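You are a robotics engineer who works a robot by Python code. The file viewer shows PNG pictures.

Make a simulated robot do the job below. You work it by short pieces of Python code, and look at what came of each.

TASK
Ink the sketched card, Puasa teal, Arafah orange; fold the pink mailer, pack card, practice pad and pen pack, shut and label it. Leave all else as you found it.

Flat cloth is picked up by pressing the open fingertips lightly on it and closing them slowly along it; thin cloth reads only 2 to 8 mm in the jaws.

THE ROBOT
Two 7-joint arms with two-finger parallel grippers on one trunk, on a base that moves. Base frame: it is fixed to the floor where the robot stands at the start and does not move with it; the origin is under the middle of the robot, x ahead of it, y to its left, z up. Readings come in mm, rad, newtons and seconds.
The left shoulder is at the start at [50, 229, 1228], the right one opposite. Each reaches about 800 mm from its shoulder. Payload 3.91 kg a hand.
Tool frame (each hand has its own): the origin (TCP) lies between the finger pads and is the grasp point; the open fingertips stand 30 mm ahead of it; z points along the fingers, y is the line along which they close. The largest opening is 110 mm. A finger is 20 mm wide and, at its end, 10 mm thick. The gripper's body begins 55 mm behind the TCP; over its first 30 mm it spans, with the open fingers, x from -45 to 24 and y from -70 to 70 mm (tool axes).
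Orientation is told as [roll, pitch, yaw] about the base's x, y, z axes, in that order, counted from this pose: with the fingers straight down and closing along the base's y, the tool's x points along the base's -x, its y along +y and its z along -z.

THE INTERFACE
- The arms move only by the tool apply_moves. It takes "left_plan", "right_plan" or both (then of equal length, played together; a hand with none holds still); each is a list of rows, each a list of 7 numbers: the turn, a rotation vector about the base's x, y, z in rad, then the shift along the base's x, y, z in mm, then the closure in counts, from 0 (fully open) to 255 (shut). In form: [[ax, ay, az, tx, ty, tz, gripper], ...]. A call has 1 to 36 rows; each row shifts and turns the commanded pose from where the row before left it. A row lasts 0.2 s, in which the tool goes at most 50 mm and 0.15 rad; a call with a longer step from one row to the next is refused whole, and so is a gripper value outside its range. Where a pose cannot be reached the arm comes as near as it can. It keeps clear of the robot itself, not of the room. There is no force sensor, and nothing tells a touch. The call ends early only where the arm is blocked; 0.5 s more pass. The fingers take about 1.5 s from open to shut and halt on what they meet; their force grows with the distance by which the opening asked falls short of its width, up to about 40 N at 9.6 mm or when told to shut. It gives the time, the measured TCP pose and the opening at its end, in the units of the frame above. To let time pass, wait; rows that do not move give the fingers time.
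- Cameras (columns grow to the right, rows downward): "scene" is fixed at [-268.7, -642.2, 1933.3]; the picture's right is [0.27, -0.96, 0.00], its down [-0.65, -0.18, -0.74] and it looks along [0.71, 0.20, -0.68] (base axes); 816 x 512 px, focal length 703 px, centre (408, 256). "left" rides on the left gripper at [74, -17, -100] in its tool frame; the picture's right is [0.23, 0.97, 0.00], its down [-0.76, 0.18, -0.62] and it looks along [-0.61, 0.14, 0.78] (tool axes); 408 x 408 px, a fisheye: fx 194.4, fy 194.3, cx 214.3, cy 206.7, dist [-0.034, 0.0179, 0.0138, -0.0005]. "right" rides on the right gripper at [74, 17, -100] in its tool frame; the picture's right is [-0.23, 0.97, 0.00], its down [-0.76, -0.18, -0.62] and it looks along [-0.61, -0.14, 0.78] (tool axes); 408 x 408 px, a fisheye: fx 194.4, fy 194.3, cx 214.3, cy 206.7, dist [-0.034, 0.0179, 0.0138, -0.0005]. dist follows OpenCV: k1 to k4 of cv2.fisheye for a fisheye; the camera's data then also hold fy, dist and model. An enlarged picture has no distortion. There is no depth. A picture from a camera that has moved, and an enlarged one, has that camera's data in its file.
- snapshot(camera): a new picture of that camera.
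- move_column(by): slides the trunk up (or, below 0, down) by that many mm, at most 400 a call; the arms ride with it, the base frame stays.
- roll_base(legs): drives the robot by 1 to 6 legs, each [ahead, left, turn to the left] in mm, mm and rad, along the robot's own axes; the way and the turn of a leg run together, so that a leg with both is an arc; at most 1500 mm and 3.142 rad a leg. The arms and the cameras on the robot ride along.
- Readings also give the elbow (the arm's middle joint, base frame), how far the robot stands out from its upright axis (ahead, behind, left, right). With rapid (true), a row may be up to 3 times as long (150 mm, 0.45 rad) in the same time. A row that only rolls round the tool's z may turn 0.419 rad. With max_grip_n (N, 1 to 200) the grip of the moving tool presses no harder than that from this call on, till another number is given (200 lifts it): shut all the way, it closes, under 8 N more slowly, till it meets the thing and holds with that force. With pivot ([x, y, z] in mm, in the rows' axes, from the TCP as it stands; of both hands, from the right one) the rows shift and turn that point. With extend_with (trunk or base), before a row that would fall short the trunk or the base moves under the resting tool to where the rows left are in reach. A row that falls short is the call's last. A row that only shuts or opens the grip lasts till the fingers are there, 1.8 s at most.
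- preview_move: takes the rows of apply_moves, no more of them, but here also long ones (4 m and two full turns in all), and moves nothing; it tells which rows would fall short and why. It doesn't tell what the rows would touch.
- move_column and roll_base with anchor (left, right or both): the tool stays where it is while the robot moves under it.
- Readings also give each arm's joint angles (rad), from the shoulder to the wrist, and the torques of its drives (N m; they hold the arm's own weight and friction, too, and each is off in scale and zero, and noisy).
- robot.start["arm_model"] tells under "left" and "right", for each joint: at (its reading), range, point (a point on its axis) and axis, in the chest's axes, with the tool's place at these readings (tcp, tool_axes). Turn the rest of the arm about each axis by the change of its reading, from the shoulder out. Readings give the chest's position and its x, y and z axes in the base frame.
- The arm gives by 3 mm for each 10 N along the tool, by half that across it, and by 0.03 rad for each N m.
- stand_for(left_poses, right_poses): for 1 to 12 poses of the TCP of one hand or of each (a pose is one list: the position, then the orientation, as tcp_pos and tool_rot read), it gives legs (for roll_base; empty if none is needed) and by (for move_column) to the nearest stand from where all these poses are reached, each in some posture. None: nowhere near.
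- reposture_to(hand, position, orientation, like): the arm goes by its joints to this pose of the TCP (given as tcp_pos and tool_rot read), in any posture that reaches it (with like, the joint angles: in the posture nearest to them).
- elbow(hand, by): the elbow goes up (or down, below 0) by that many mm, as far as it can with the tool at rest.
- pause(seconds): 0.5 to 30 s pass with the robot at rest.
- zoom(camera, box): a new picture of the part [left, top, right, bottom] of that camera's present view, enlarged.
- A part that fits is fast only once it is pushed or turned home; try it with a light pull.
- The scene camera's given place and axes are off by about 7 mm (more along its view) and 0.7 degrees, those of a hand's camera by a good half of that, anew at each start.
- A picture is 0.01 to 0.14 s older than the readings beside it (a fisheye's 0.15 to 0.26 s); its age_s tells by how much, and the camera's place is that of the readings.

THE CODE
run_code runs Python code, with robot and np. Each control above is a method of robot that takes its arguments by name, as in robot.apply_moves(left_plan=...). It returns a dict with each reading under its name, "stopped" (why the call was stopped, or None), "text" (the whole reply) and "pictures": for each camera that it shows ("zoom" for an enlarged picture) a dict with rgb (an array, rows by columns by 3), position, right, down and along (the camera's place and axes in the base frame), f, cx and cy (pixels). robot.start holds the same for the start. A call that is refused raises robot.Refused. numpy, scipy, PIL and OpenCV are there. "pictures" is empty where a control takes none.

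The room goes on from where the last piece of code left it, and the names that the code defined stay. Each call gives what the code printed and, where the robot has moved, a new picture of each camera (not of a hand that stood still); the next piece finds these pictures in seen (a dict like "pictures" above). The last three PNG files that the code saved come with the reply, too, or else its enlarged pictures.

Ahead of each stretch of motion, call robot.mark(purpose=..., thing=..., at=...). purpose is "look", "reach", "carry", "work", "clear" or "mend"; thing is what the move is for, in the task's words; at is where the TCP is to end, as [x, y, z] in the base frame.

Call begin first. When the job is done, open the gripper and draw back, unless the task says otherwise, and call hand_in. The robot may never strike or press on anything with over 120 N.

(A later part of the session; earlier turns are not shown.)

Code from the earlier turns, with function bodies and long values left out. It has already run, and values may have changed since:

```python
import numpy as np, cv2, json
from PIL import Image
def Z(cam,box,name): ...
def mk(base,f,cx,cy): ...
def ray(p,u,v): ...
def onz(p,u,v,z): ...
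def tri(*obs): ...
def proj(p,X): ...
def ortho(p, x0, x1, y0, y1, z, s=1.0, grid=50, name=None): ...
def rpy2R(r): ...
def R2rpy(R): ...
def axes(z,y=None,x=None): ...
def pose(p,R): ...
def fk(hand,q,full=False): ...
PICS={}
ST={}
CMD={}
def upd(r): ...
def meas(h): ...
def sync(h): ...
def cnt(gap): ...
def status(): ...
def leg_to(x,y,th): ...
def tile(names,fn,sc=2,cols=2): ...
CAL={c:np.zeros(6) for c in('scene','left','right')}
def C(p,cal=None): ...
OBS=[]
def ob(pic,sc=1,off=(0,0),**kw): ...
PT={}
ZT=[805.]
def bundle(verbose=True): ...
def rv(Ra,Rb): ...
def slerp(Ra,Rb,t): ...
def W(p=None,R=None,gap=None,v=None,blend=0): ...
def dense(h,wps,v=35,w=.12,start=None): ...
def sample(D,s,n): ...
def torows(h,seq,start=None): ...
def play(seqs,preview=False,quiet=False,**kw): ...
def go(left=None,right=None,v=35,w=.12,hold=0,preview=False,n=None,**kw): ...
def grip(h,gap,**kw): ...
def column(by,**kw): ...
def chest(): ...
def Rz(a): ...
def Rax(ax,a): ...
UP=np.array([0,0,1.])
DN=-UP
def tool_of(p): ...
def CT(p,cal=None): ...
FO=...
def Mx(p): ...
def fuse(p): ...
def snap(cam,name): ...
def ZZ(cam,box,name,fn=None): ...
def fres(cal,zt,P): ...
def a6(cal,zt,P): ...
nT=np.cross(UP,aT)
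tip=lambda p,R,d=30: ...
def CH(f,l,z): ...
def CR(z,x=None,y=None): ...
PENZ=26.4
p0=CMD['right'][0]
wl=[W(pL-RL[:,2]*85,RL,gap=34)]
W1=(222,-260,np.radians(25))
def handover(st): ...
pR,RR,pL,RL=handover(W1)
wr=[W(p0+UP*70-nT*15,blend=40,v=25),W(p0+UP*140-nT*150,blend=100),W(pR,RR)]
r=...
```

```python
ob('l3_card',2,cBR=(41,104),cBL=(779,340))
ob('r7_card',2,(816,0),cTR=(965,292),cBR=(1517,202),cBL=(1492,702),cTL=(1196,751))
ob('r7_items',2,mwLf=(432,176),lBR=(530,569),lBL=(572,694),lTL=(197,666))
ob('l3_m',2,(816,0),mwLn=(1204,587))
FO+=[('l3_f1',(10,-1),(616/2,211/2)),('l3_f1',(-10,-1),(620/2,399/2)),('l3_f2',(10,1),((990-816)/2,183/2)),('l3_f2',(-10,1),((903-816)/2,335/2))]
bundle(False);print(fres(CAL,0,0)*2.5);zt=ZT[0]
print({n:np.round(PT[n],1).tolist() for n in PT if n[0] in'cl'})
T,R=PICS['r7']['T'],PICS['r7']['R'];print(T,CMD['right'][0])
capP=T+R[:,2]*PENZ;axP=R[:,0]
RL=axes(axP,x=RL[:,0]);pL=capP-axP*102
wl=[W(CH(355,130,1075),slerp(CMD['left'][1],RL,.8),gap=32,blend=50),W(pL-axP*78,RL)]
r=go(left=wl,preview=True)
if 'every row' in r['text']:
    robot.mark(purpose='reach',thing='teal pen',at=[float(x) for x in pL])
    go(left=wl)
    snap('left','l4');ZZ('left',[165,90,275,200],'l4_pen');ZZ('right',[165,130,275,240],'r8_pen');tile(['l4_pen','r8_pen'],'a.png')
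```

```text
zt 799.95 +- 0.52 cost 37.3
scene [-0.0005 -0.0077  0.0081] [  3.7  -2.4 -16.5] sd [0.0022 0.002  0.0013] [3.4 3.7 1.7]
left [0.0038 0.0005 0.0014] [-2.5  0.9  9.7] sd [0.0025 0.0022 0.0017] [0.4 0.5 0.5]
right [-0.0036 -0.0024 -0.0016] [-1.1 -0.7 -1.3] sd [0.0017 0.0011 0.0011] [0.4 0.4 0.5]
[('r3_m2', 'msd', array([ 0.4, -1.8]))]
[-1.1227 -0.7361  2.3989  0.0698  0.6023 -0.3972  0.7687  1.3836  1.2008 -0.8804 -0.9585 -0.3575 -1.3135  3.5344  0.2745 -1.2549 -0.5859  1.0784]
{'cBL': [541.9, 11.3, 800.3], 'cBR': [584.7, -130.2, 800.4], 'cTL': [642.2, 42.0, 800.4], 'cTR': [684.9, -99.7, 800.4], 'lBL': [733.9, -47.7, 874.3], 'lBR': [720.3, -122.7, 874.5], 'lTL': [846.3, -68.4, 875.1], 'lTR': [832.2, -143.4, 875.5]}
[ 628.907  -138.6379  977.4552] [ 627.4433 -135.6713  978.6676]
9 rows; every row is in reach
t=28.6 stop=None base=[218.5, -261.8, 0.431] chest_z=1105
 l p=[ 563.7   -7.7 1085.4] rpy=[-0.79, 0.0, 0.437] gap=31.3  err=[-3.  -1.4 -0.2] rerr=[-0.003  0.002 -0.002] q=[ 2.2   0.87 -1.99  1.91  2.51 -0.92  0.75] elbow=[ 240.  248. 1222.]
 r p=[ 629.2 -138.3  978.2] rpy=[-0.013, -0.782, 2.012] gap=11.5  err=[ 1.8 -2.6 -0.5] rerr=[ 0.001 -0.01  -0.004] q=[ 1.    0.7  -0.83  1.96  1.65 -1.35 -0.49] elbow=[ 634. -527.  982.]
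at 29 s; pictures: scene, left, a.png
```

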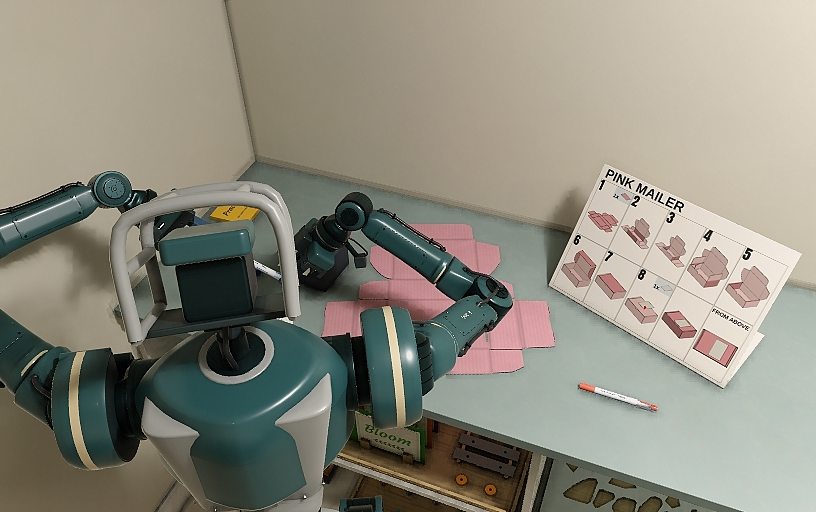

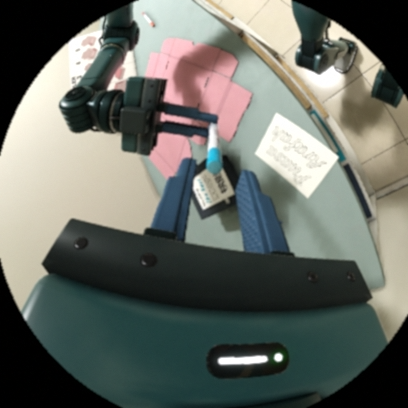

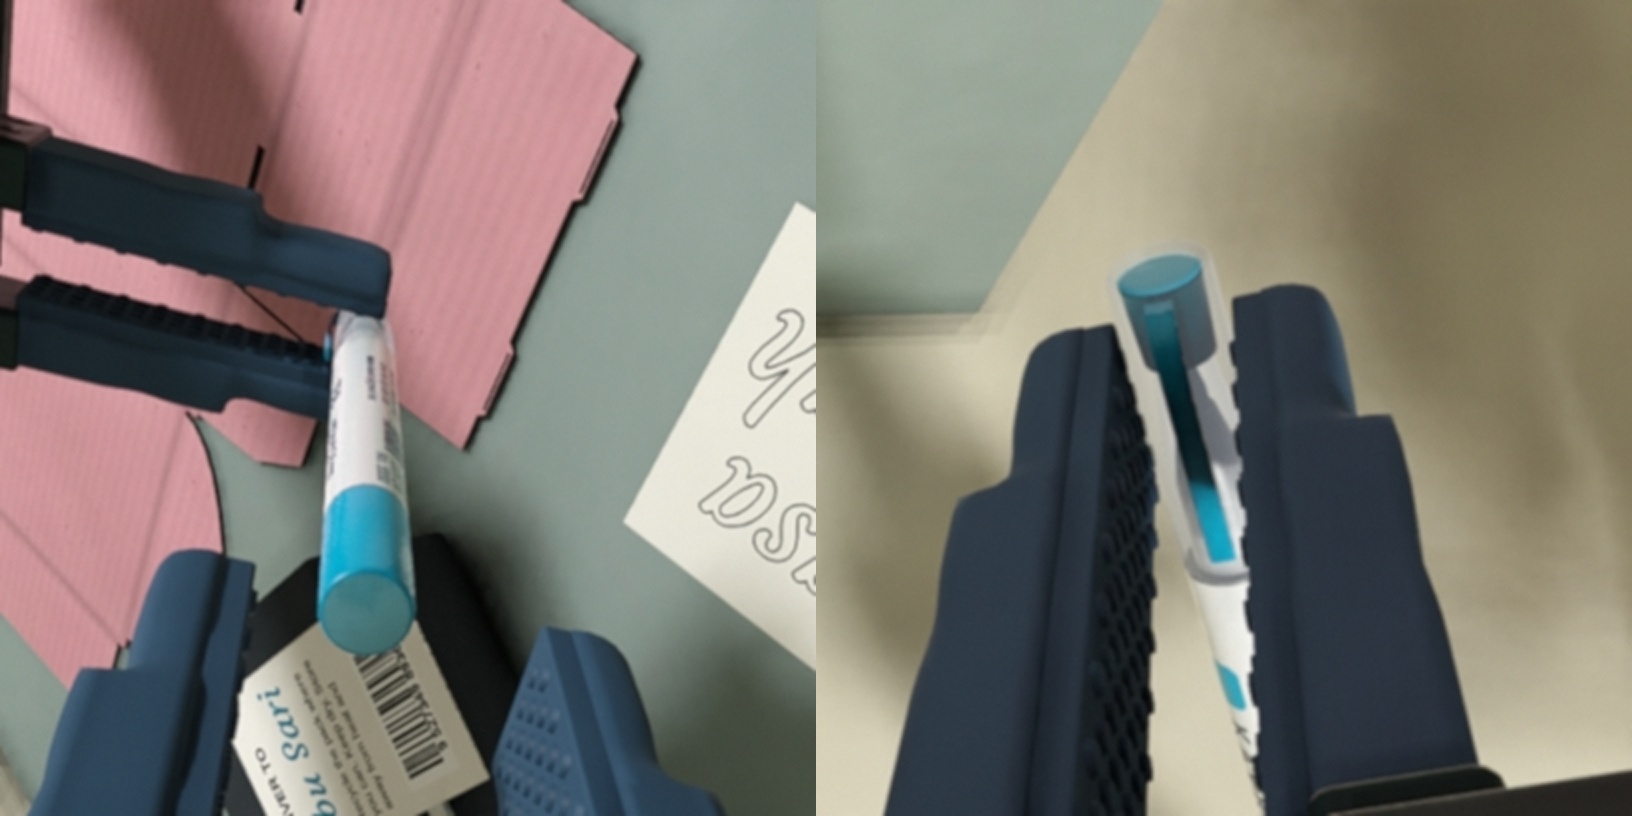

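```python
ob('l4_pen',2,mwLn=(636,56),mwLf=(465,445),cBR=(797,203),cTR=(624,521),lBR=(489,777),lTR=(233,741))
FO+=[('l4_pen',(10,-1),(254/2,563/2)),('l4_pen',(10,1),(546/2,628/2))]
bundle(False);zt=ZT[0]
def onplane(p,u,v,P0,n):
    o,d=ray(p,u,v);return o+d*((P0-o)@n)/(d@n)
TL,RLm=PICS['l4_pen']['T'],PICS['l4_pen']['R'];TR,RRm=PICS['r8_pen']['T'],PICS['r8_pen']['R']
for nm,uv in(('rear',(367,613)),('band',(367,510)),('mouth',(364,352))):
    X=onplane(C('l4_pen'),uv[0]/2,uv[1]/2,TR,RRm[:,1])
    print(nm,'in L',np.round(RLm.T@(X-TL),1),'in R',np.round(RRm.T@(X-TR),1))
print(RLm.T@RRm[:,0])
im=cv2.resize(PICS['l4_pen']['rgb'],None,fx=2,fy=2,interpolation=cv2.INTER_CUBIC)
def circ(im,p,c,ax,r,col=(255,0,0),sc=2):
    a=np.cross(ax,[.3,.5,.8]);a/=np.linalg.norm(a);b=np.cross(ax,a)
    t=np.linspace(0,2*np.pi,40)[:,None];uv=proj(p,c+r*(np.cos(t)*a+np.sin(t)*b))*sc-.5
    cv2.polylines(im,[np.round(uv*8).astype(np.int32)],True,col,1,cv2.LINE_AA,3)
for x in(-132,-104,-22): circ(im,C('l4_pen'),TR+RRm@[x,0,PENZ],RRm[:,0],6)
Image.fromarray(im).save('a.png')
```

```text
zt 799.87 +- 0.50 cost 378.3
scene [-0.0009 -0.0067  0.0066] [  1.9  -3.  -15.9] sd [0.0022 0.002  0.0013] [3.3 3.7 1.7]
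left [ 0.0056 -0.0001  0.0037] [-2.5  1.   9.7] sd [0.0019 0.0018 0.0016] [0.4 0.4 0.5]
right [-0.0017 -0.0017 -0.0013] [-1.2 -0.4 -1. ] sd [0.0017 0.0011 0.0011] [0.4 0.4 0.5]
[('l4_pen', 'mwLf', array([0.3, 2. ])), ('l4_pen', 'lBR', array([ -47.3, -103.2])), ('l4_pen', 'lTR', array([ -5.2, -16.4])), ('r3_m2', 'msd', array([ 0.4, -1.8])), ('zr1', 'lTR', array([ 0.3, -1.7]))]
rear in L [-3.1 -0.9 50.3] in R [-129.3    0.    25.9]
band in L [-3.2 -0.7 85.8] in R [-93.8  -0.   26. ]
mouth in L [ -3.4  -0.9 173.4] in R [-6.3  0.  25.7]
[-0.0024  0.0011  1.    ]
at 29 s; pictures: a.png
```

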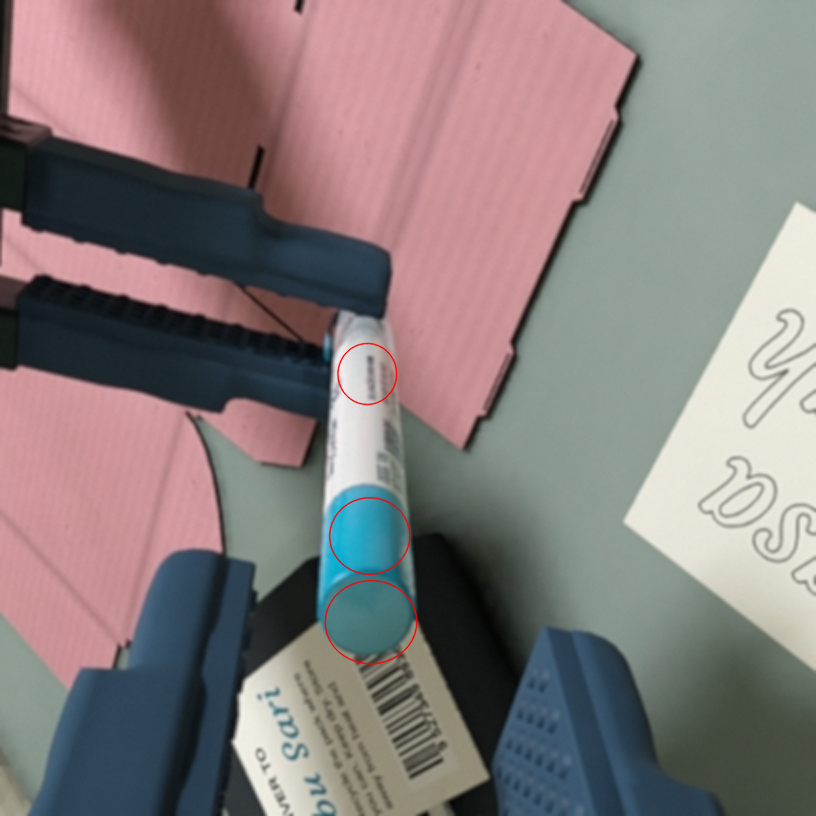

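```python
OBS[:]=[o for o in OBS if not(o[0]=='l4_pen' and o[1][0]=='l')];ob('l4_pen',2,lBL=(489,777))
bundle(False);zt=ZT[0]
pL=CMD['left'][0]+RLm@np.array([-3.6,-.8,78]);RL=CMD['left'][1]
go(left=W(pL,v=22))
ZZ('left',[165,120,275,230],'l5_pen');ZZ('right',[165,130,275,240],'r9_pen');tile(['l5_pen','r9_pen'],'a.png')
```

```text
zt 800.04 +- 0.50 cost 40.1
scene [-0.0009 -0.008   0.0081] [  4.2  -3.1 -16.4] sd [0.0022 0.002  0.0013] [3.4 3.7 1.7]
left [0.0033 0.001  0.0017] [-2.6  0.8  9.4] sd [0.0018 0.0018 0.0015] [0.4 0.4 0.5]
right [-0.0039 -0.0025 -0.0016] [-1.1 -0.7 -1.4] sd [0.0017 0.0011 0.0011] [0.3 0.4 0.5]
[('r3_m2', 'msd', array([ 0.4, -1.8]))]
t=29.9 stop=None base=[218.5, -261.8, 0.431] chest_z=1105
 l p=[ 592.9  -53.9 1031.1] rpy=[-0.79, 0.0, 0.439] gap=31.3  err=[-0.8  1.5 -0.2] rerr=[-0.003  0.002 -0.   ] q=[ 2.1   0.71 -2.03  1.92  2.45 -0.7   0.79] elbow=[ 288.  233. 1220.]
 r p=[ 629.1 -138.1  978.1] rpy=[-0.013, -0.782, 2.012] gap=11.5  err=[ 1.7 -2.4 -0.6] rerr=[ 0.001 -0.01  -0.004] q=[ 1.    0.7  -0.83  1.96  1.65 -1.34 -0.49] elbow=[ 634. -527.  982.]
at 30 s; pictures: scene, left, a.png
```

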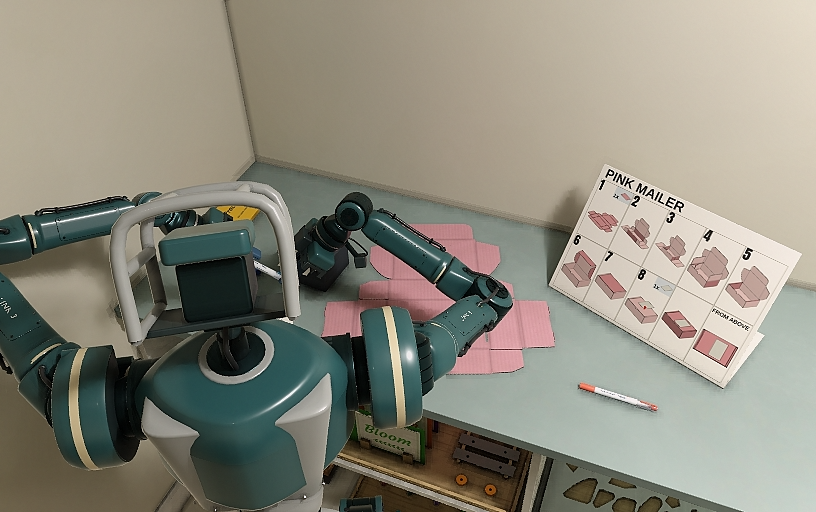

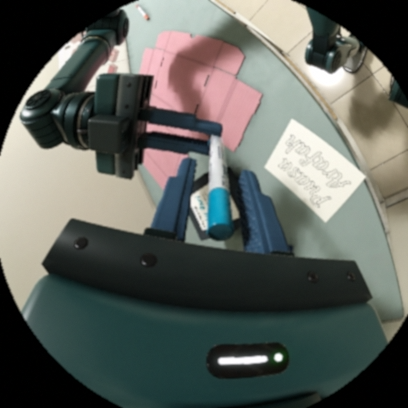

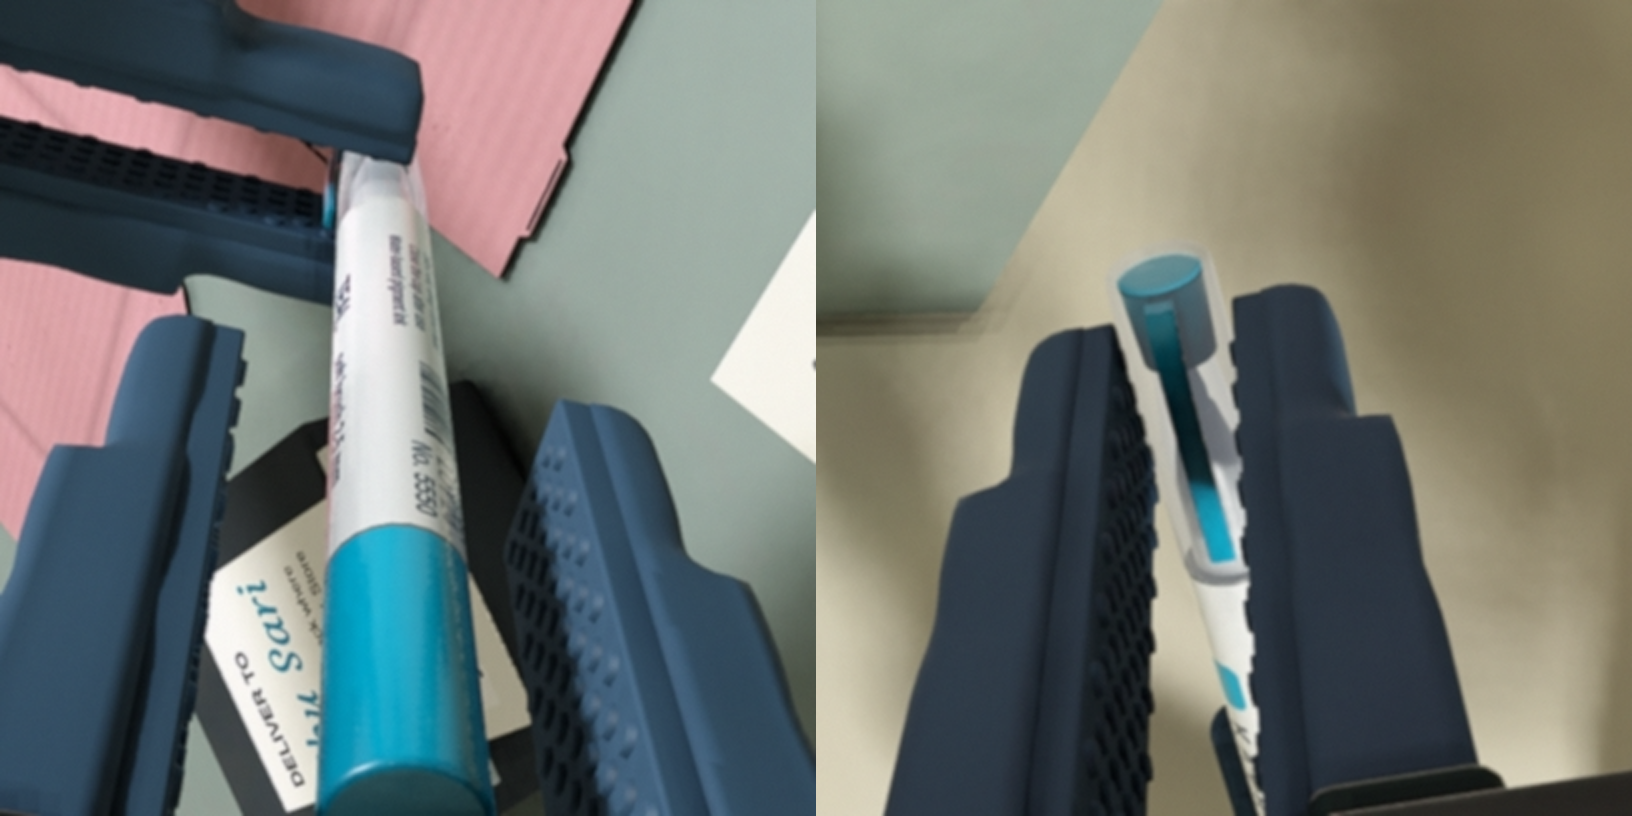

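```python
im=cv2.resize(PICS['l5_pen']['rgb'],None,fx=2,fy=2,interpolation=cv2.INTER_CUBIC)
for z in(-29,-1,81): circ(im,CT('l5_pen'),np.array([0,0,z]),UP,6.3)
Image.fromarray(im).save('a.png')
TL,RLm=PICS['l5_pen']['T'],PICS['l5_pen']['R'];TR,RRm=PICS['r9_pen']['T'],PICS['r9_pen']['R']
print(RLm.T@(TR+RRm@[-131,0,26]-TL),RLm.T@RRm[:,0])
```

```text
[  3.4145  -0.2833 -29.0848] [-0.0013  0.0004  1.    ]
at 30 s; pictures: a.png
```

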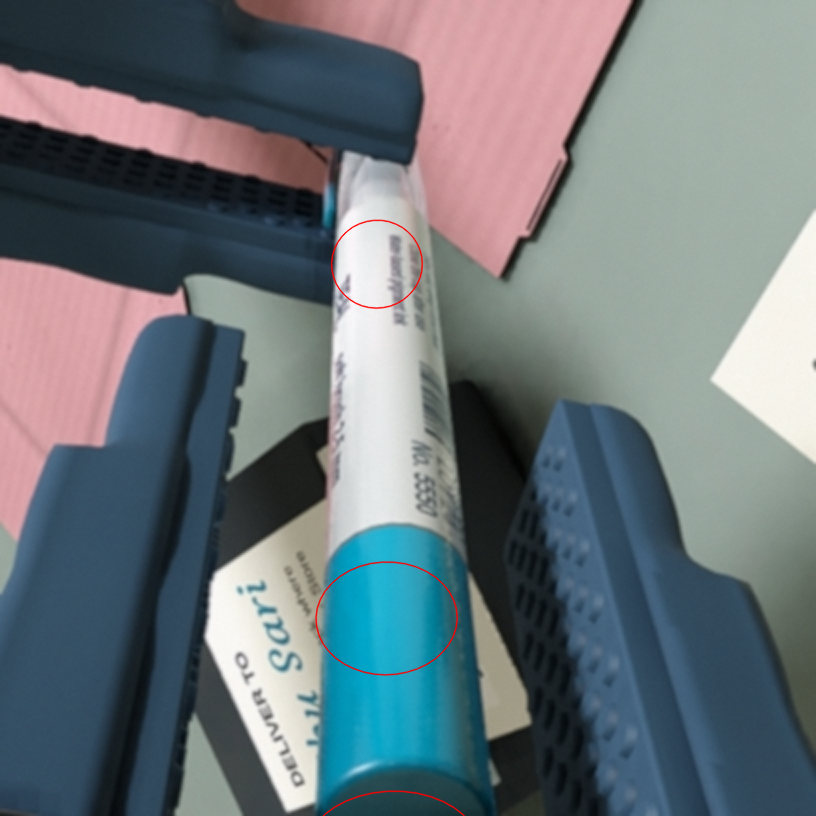

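```python
grip('left',0)
ZZ('left',[165,120,275,230],'l6_pen')
HOME={h:(CMD[h][0].copy(),CMD[h][1].copy()) for h in CMD}
REL0=(PICS['l6_pen']['T'],PICS['l6_pen']['R'],TR,RRm)
axP=RRm[:,0]
robot.mark(purpose='work',thing='cap of the teal pen',at=[float(x) for x in CMD['left'][0]-axP*48])
go(left=[W(CMD['left'][0]-axP*14,v=4),W(CMD['left'][0]-axP*48,v=12)])
ZZ('left',[165,100,275,210],'l7_pen');ZZ('right',[165,130,275,240],'r10_pen');tile(['l6_pen','l7_pen','r10_pen'],'a.png',cols=3,sc=1.5)
```

```text
t=30.7 stop=None base=[218.5, -261.8, 0.431] chest_z=1105
 l p=[ 592.8  -54.  1031.2] rpy=[-0.787, -0.001, 0.44] gap=11.4  err=[-0.9  1.4 -0.1] rerr=[0.    0.002 0.001] q=[ 2.1   0.71 -2.03  1.92  2.45 -0.7   0.79] elbow=[ 288.  233. 1220.]
 r p=[ 629.1 -138.3  977.9] rpy=[-0.013, -0.782, 2.011] gap=11.5  err=[ 1.7 -2.6 -0.8] rerr=[ 0.001 -0.01  -0.005] q=[ 1.    0.7  -0.83  1.96  1.65 -1.35 -0.49] elbow=[ 634. -527.  982.]
t=32.8 stop=None base=[218.5, -261.8, 0.431] chest_z=1105
 l p=[ 578.9  -25.  1064.5] rpy=[-0.789, -0.002, 0.438] gap=11.3  err=[-0.2 -0.4 -0.6] rerr=[-0.001  0.    -0.001] q=[ 2.15  0.81 -1.99  1.91  2.48 -0.84  0.78] elbow=[ 260.  241. 1220.]
 r p=[ 629.1 -138.2  978.1] rpy=[-0.013, -0.782, 2.011] gap=11.5  err=[ 1.7 -2.5 -0.6] rerr=[ 0.001 -0.01  -0.005] q=[ 1.    0.7  -0.83  1.96  1.65 -1.34 -0.49] elbow=[ 634. -527.  982.]
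at 33 s; pictures: scene, left, a.png
```

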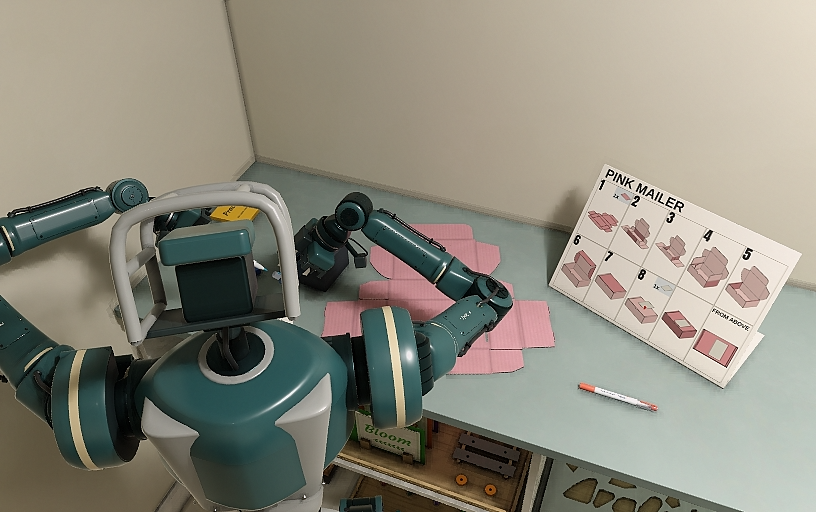

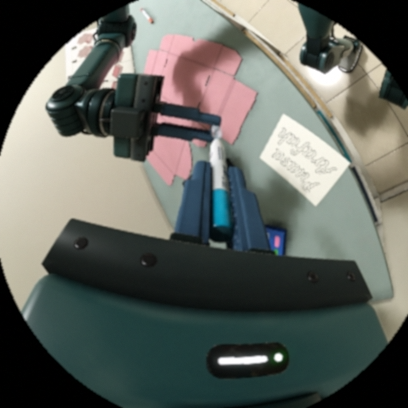

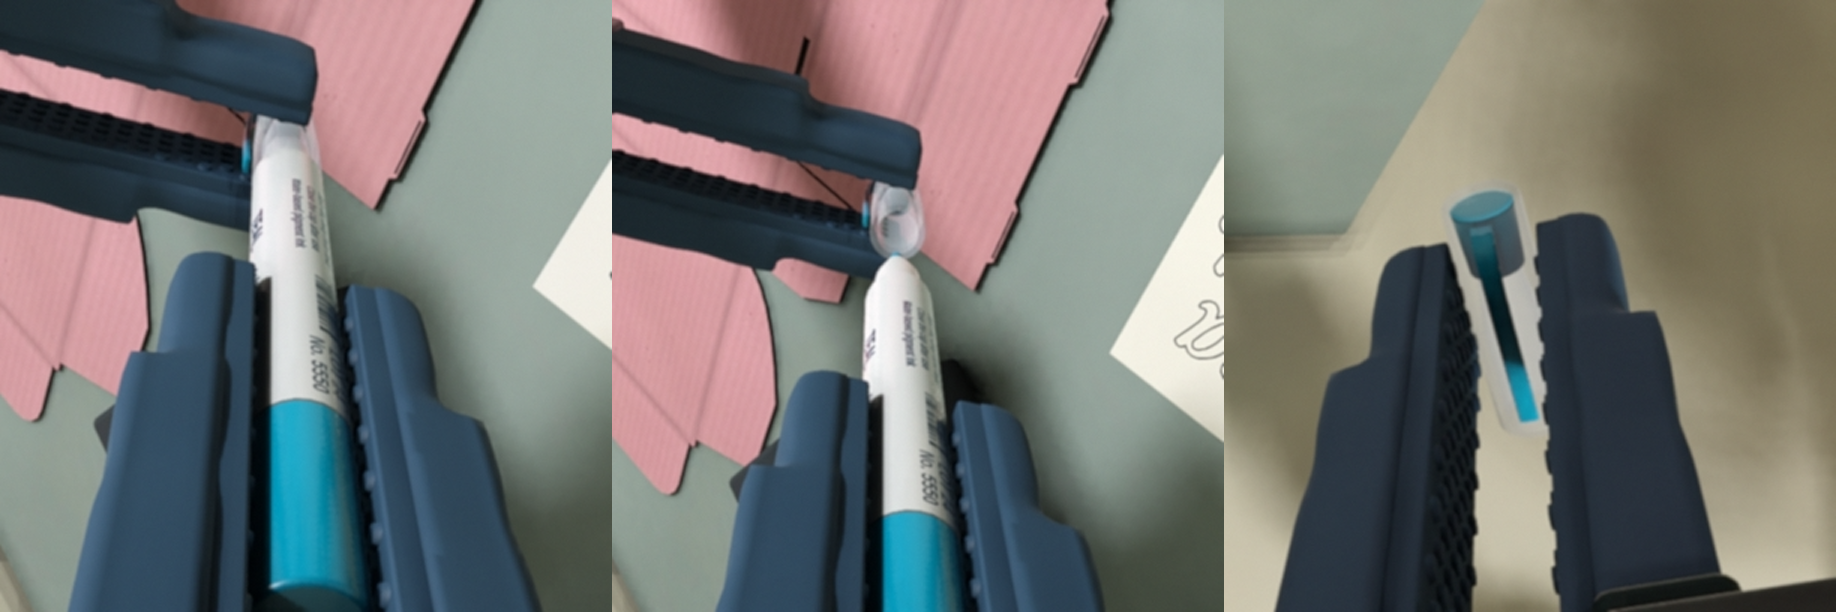

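```python
def gboxes(h,gap):
    g=gap/2;sy=1 if h=='right' else -1;B=[]
    for s in(1,-1):
        for (x,t,z0,z1) in((10,10,7,30),(10,16,-42,7),(13,18,-55,-42)):
            a,b=sorted((s*g,s*(g+t)));B.append(((-x,a,z0),(x,b,z1)))
    B+=[((-24,-62,-72),(24,62,-55)),((-45,-62,-108),(32,62,-72)),((-45,-45,-230),(45,45,-108)),((58,17*sy-20,-130),(102,17*sy+20,-88)),((30,17*sy-12,-128),(60,17*sy+12,-108))]
    return B
def drawboxes(im,p,B,T,R,sc=1,col=(255,255,0)):
    for lo,hi in B:
        cs=np.array([[x,y,z] for x in(lo[0],hi[0]) for y in(lo[1],hi[1]) for z in(lo[2],hi[2])],float)
        for i in range(8):
            for k in(1,2,4):
                if not i&k:
                    t=np.linspace(0,1,8)[:,None];uv=proj(p,(cs[i]*(1-t)+cs[i|k]*t)@R.T+T)*sc-.5
                    cv2.polylines(im,[np.round(uv*8).astype(np.int32)],False,col,1,cv2.LINE_AA,3)
ZZ('left',[50,60,235,190],'l7_grip');
im=cv2.resize(PICS['l7_grip']['rgb'],None,fx=3,fy=3,interpolation=cv2.INTER_CUBIC)
drawboxes(im,C('l7_grip'),gboxes('right',11.5),TR,RRm,3);Image.fromarray(im[200:1100]).save('a.png')
ZZ('left',[255,110,352,207],'l7_card')
cBL,cBR,cTL,cTR=[PT[k] for k in('cBL','cBR','cTL','cTR')]
cu=(cBR-cBL+cTR-cTL);cu[2]=0;cu/=np.linalg.norm(cu);cv=np.cross(UP,cu);c0=(cBL+cBR+cTL+cTR)/4-74*cu-52.5*cv;c0[2]=800.4
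print(c0,cu)
S=8
def cardview(p,c0_=None,s=S,m=6):
    o=c0 if c0_ is None else c0_
    us=(np.arange(int((148+2*m)*s))+.5)/s-m;vs=105+m-(np.arange(int((105+2*m)*s))+.5)/s
    U,V=np.meshgrid(us,vs);X=o+U[...,None]*cu+V[...,None]*cv
    uv=proj(p,X.reshape(-1,3)).reshape(*U.shape,2).astype(np.float32)-.5
    return cv2.remap(np.ascontiguousarray(p['rgb']),uv[...,0],uv[...,1],cv2.INTER_CUBIC)
Image.fromarray(cardview(C('l7_card'))).save('b.png')
```

```text
[541.803  11.433 800.4  ] [ 0.2888 -0.9574  0.    ]
at 33 s; pictures: a.png, b.png
```

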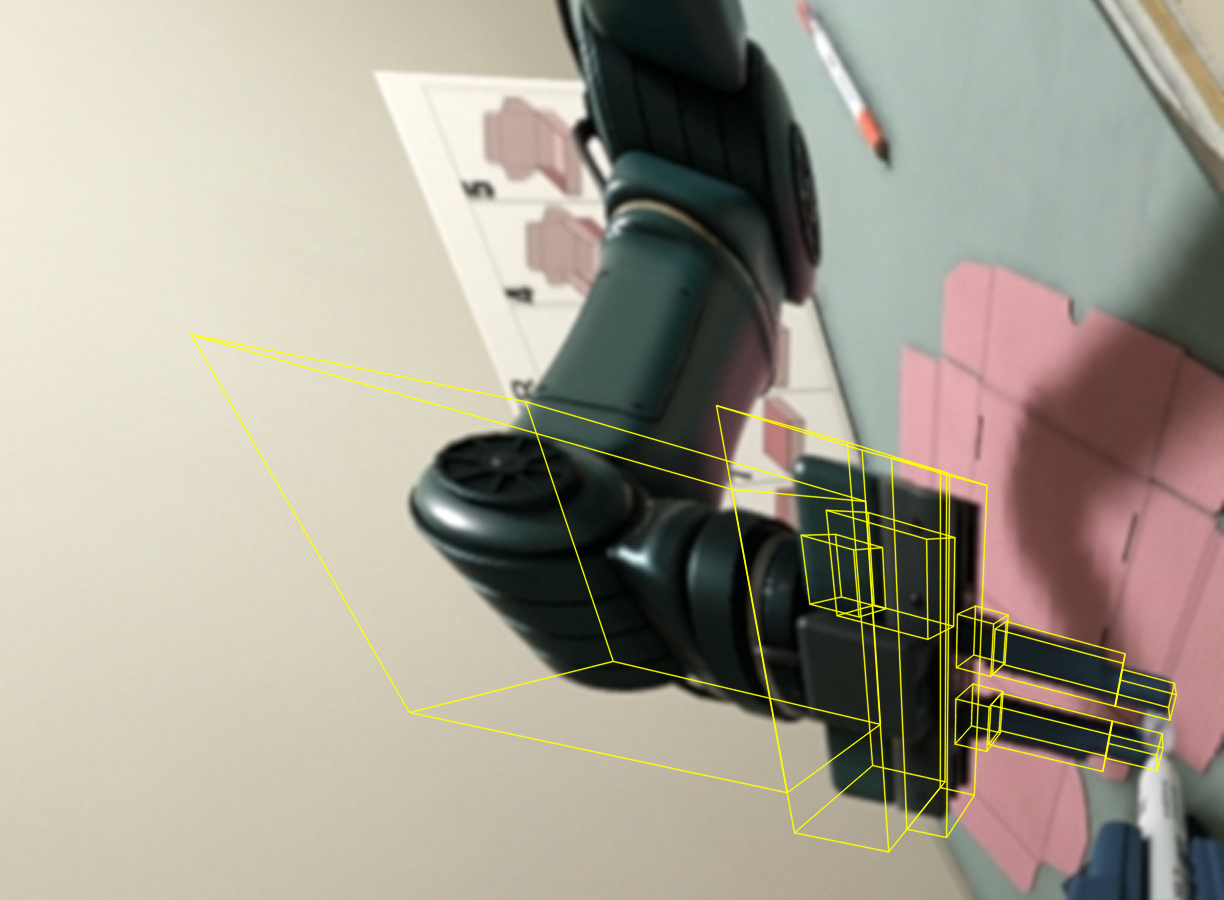

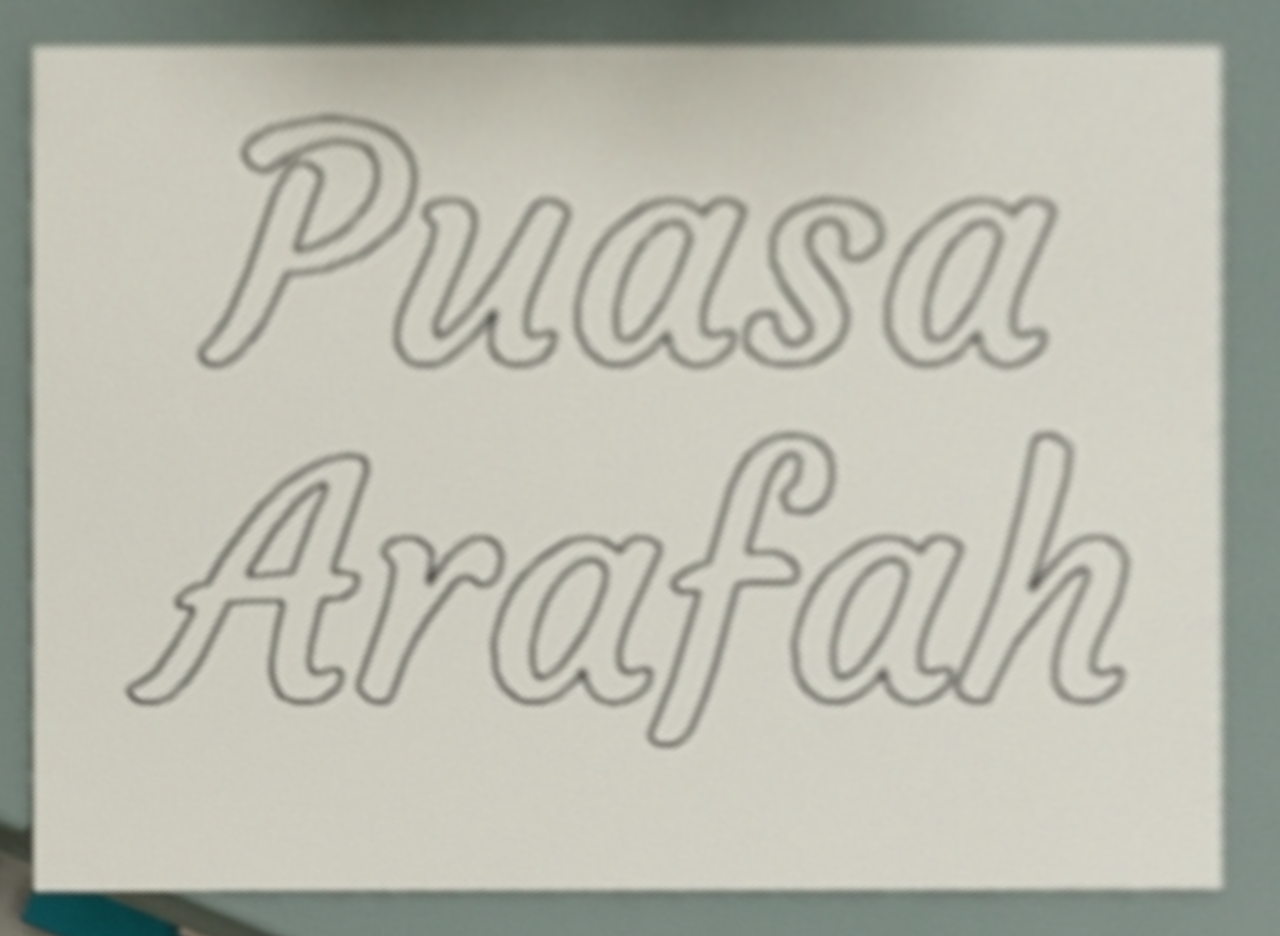

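```python
def boxpts(B,step=12):
    P=[]
    for lo,hi in B:
        g=[np.linspace(a,b,max(2,int((b-a)/step)+2)) for a,b in zip(lo,hi)]
        G=np.stack(np.meshgrid(*g,indexing='ij'),-1);m=np.ones(G.shape[:3],bool);m[1:-1,1:-1,1:-1]=False;P.append(G[m])
    return np.vstack(P)
def sdist(P,B,T,R):
    Q=(P-T)@R;best=np.full(len(P),1e9)
    for lo,hi in B:
        lo=np.array(lo,float);hi=np.array(hi,float);d=np.abs(Q-(lo+hi)/2)-(hi-lo)/2
        best=np.minimum(best,np.linalg.norm(np.maximum(d,0),axis=1)+np.minimum(d.max(1),0))
    return best
dv=(PT['lTL']+PT['lTR']-PT['lBL']-PT['lBR']);dv[2]=0;dv/=np.linalg.norm(dv);RD=axes(UP,x=dv);lb=(PT['lBL']+PT['lBR'])/2
print('dispenser',[np.round(RD.T@(onz(C('s_label'),u,v,z)-lb),1) for u,v,z in((505,461,800),(659,281,800),(234,367,800),(487,318,872),(643,133,872),(372,42,872),(207,220,872),(456,328,872))])
def CP(u,v,h=0): return c0+cu*u+cv*v+UP*h
RW=axes(DN,x=-cv);TIPL=np.array([3.4,0,113.])
def holdpose(u,v,yaw,tilt=48,h=0):
    d=-cu*np.cos(np.radians(yaw))+cv*np.sin(np.radians(yaw));R=axes(d*np.sin(np.radians(tilt))+DN*np.cos(np.radians(tilt)),x=np.cross(UP,d))
    s=-np.sign(R[2,1]);return CP(u,v,h)-R@np.array([0,s*15.8,30]),R
BL_=gboxes('left',11.5)+[((-3,-6.5,-30),(10,6.5,95)),((1,-3,95),(6,3,113))];BR_=gboxes('right',11.5)+[((-23,-6,20),(17,6,32.5))]
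PL_=boxpts(BL_);PR_=boxpts(BR_)
pH,RH=holdpose(140,11,25);print(pH,RH)
for u,v in((128,84),(127,67),(122,65),(108,66),(30,90)):
    print(u,v,sdist(PL_@RW.T+CP(u,v)-RW@TIPL,BR_,pH,RH).min())
print('lowest of body',np.sort((boxpts(BR_[6:])@RH.T+pH)[:,2])[0])
r=robot.preview_move(right_plan=[[0,0,0,0,0,1,255]]);print(r.keys())
```

```text
dispenser [array([ 34.5, -56.5, -74.6]), array([139.8, -59.4, -74.6]), array([ 32.7,  57.8, -74.6]), array([ 33.4, -57.6,  -2.6]), array([140.8, -57.9,  -2.6]), array([141.6,  58.3,  -2.6]), array([33.5, 58.4, -2.6]), array([ 24.5, -50.5,  -2.6])]
[ 591.0982 -131.0243  832.2156] [[-0.9897  0.0956  0.1061]
 [ 0.1428  0.6623  0.7355]
 [ 0.      0.7431 -0.6691]]
128 84 38.762130080362134
127 67 21.921788347511416
122 65 20.887927218026675
108 66 29.143875623555154
30 90 95.93580232161335
lowest of body 806.0099927737814
dict_keys(['stopped', 'text', 'every row is in reach', 'pictures'])
at 33 s; pictures: scene
```

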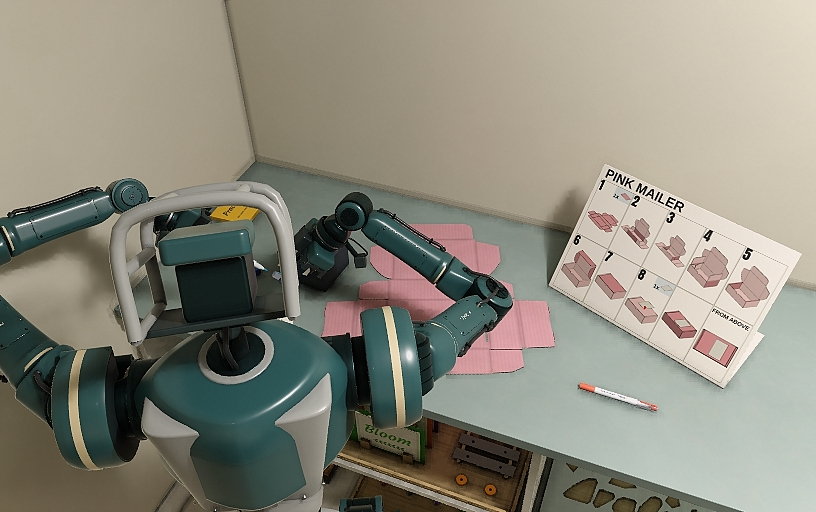

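```python
DISP=([((32,-60,-75),(142,60,0)),((0,-52,-3),(35,52,1))],np.array([lb[0],lb[1],874.6]),RD)
def seqs_of(left=None,right=None,v=35,w=.12):
    P={h:dense(h,x if isinstance(x,list) else [x],v,w) for h,x in(('left',left),('right',right)) if x is not None}
    T=max(s[-1] for D,s in P.values());N=int(np.ceil(T))+1
    return {h:sample(*P[h],N) if h in P else [tuple(CMD[h])]*N for h in CMD}
def clear(left=None,right=None,BL=None,BR=None,obst=()):
    s=seqs_of(left,right);BL=BL or BL_;BR=BR or BR_;a=boxpts(BL);b=boxpts(BR);out=[]
    for (pl,Rl,_),(pr,Rr,_) in zip(s['left'],s['right']):
        A=a@Rl.T+pl;B=b@Rr.T+pr
        out.append([sdist(A,BR,pr,Rr).min(),A[:,2].min()-800,B[:,2].min()-800]+[min(sdist(A,*o).min(),sdist(B,*o).min()) for o in(DISP,)+tuple(obst)])
    print(np.round(np.array(out).T).astype(int))
pHh,_=holdpose(140,11,25,h=12)
pW=CP(30,80,22)-RW@TIPL
wl=[W(CMD['left'][0]+np.array([-5,25,10]),slerp(CMD['left'][1],RW,.3),blend=20),W(pW,RW)]
wr=[W(pHh+np.array([8,-25,70]),slerp(CMD['right'][1],RH,.75),blend=30),W(pHh,RH)]
clear(wl,wr)
r=go(left=wl,right=wr,preview=True)
```

```text
[[ 15  23  31  40  47  54  58  62  68  75  82  88  94  97  99  99  99  98]
 [182 181 180 178 174 168 157 143 130 116 103  90  77  64  52  40  28  22]
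 [141 136 131 126 121 116 112 107 103  97  90  83  75  66  53  37  20  12]
 [112 110 107 105 104 104 103 102 100 100 100  99  97  96  97 101 105 101]]
18 rows; every row is in reach
at 33 s; pictures: scene
```

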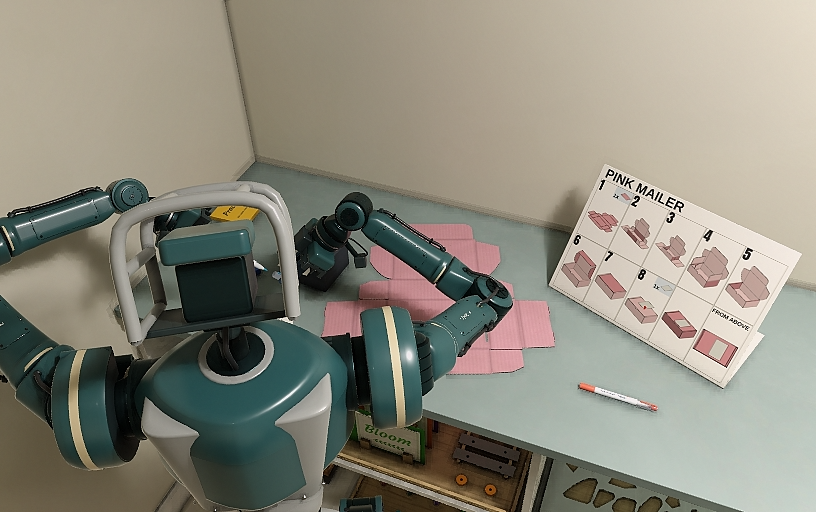

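```python
robot.mark(purpose='reach',thing='sketched card',at=[float(x) for x in pW])
s=seqs_of(wl,wr)
play({h:s[h][:14] for h in s})
if ST['right_elbow'][2]>935 and not ST['stopped']:
    play({h:s[h][14:] for h in s})
```

```text
t=36.0 stop=None base=[218.5, -261.8, 0.431] chest_z=1104
 l p=[613.7   5.  975.6] rpy=[-0.162, -0.013, 0.324] gap=11.3  err=[-0.1  0.1 -0.9] rerr=[ 0.001 -0.003  0.002] q=[ 2.17  0.4  -2.2   1.67  2.23 -1.07  0.83] elbow=[ 351.  166. 1260.]
 r p=[ 599.4 -152.1  898.7] rpy=[0.856, -0.252, 0.186] gap=11.5  err=[ 1.6 -2.5 -0. ] rerr=[-0.004 -0.004  0.002] q=[ 0.58  0.79 -0.79  2.28  1.03 -1.05  1.25] elbow=[ 573. -581.  922.]
at 36 s; pictures: scene, right, left
```

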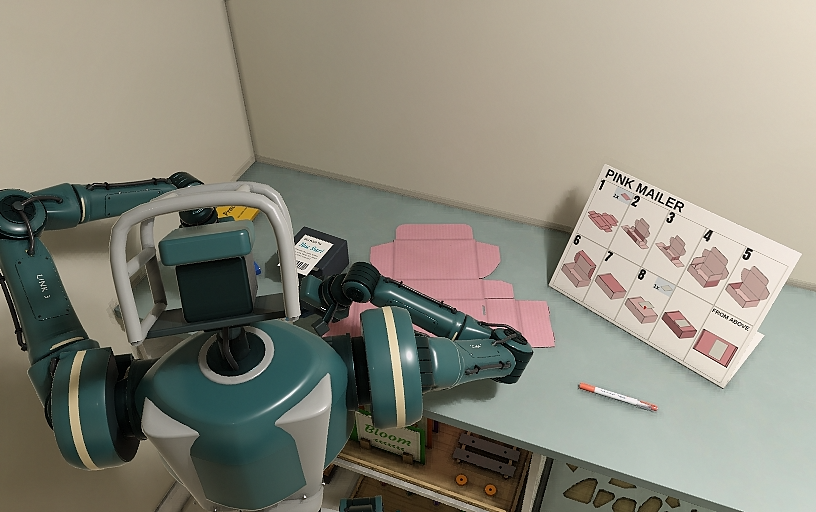

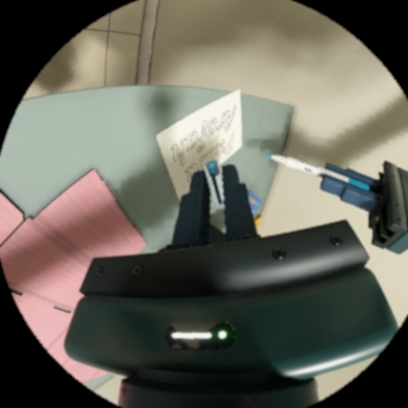

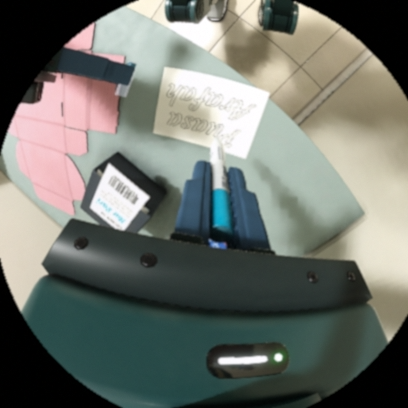

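```python
ZZ('left',[148,55,274,170],'l8_card')
for i,(x,y) in enumerate(((152,68),(200,72),(152,100),(200,102))): ZZ('left',[x,y,x+68,y+68],'l8_c%d'%i)
ZZ('left',[190,115,240,165],'l8_tip');ZZ('right',[255,135,315,195],'r11_tip');ZZ('right',[150,85,250,185],'r11_card')
tile(['l8_card','r11_card'],'a.png');tile(['l8_tip','r11_tip'],'b.png')
r=upd(robot.elbow(hand='right',by=110));print(r['stopped'],r['right_elbow'])
play({h:s[h][14:] for h in s})
```

```text
None [624.8, -599.9, 1027.7]
t=38.8 stop=None base=[218.5, -261.8, 0.431] chest_z=1105
 l p=[629.9   6.8 933.4] rpy=[0.003, -0.004, 0.294] gap=11.3  err=[-0.4 -0.  -2. ] rerr=[ 0.004 -0.003  0.001] q=[ 2.07  0.28 -2.21  1.57  2.1  -1.14  0.88] elbow=[ 392.  146. 1239.]
 r p=[ 591.9 -132.6  844.2] rpy=[0.827, -0.003, -0.139] gap=11.5  err=[ 0.8 -1.6 -0. ] rerr=[-0.011 -0.001  0.004] q=[ 0.92  0.83 -1.37  2.22  0.71 -0.83  2.05] elbow=[ 616. -566.  973.]
at 39 s; pictures: scene, right, left, a.png, b.png
```

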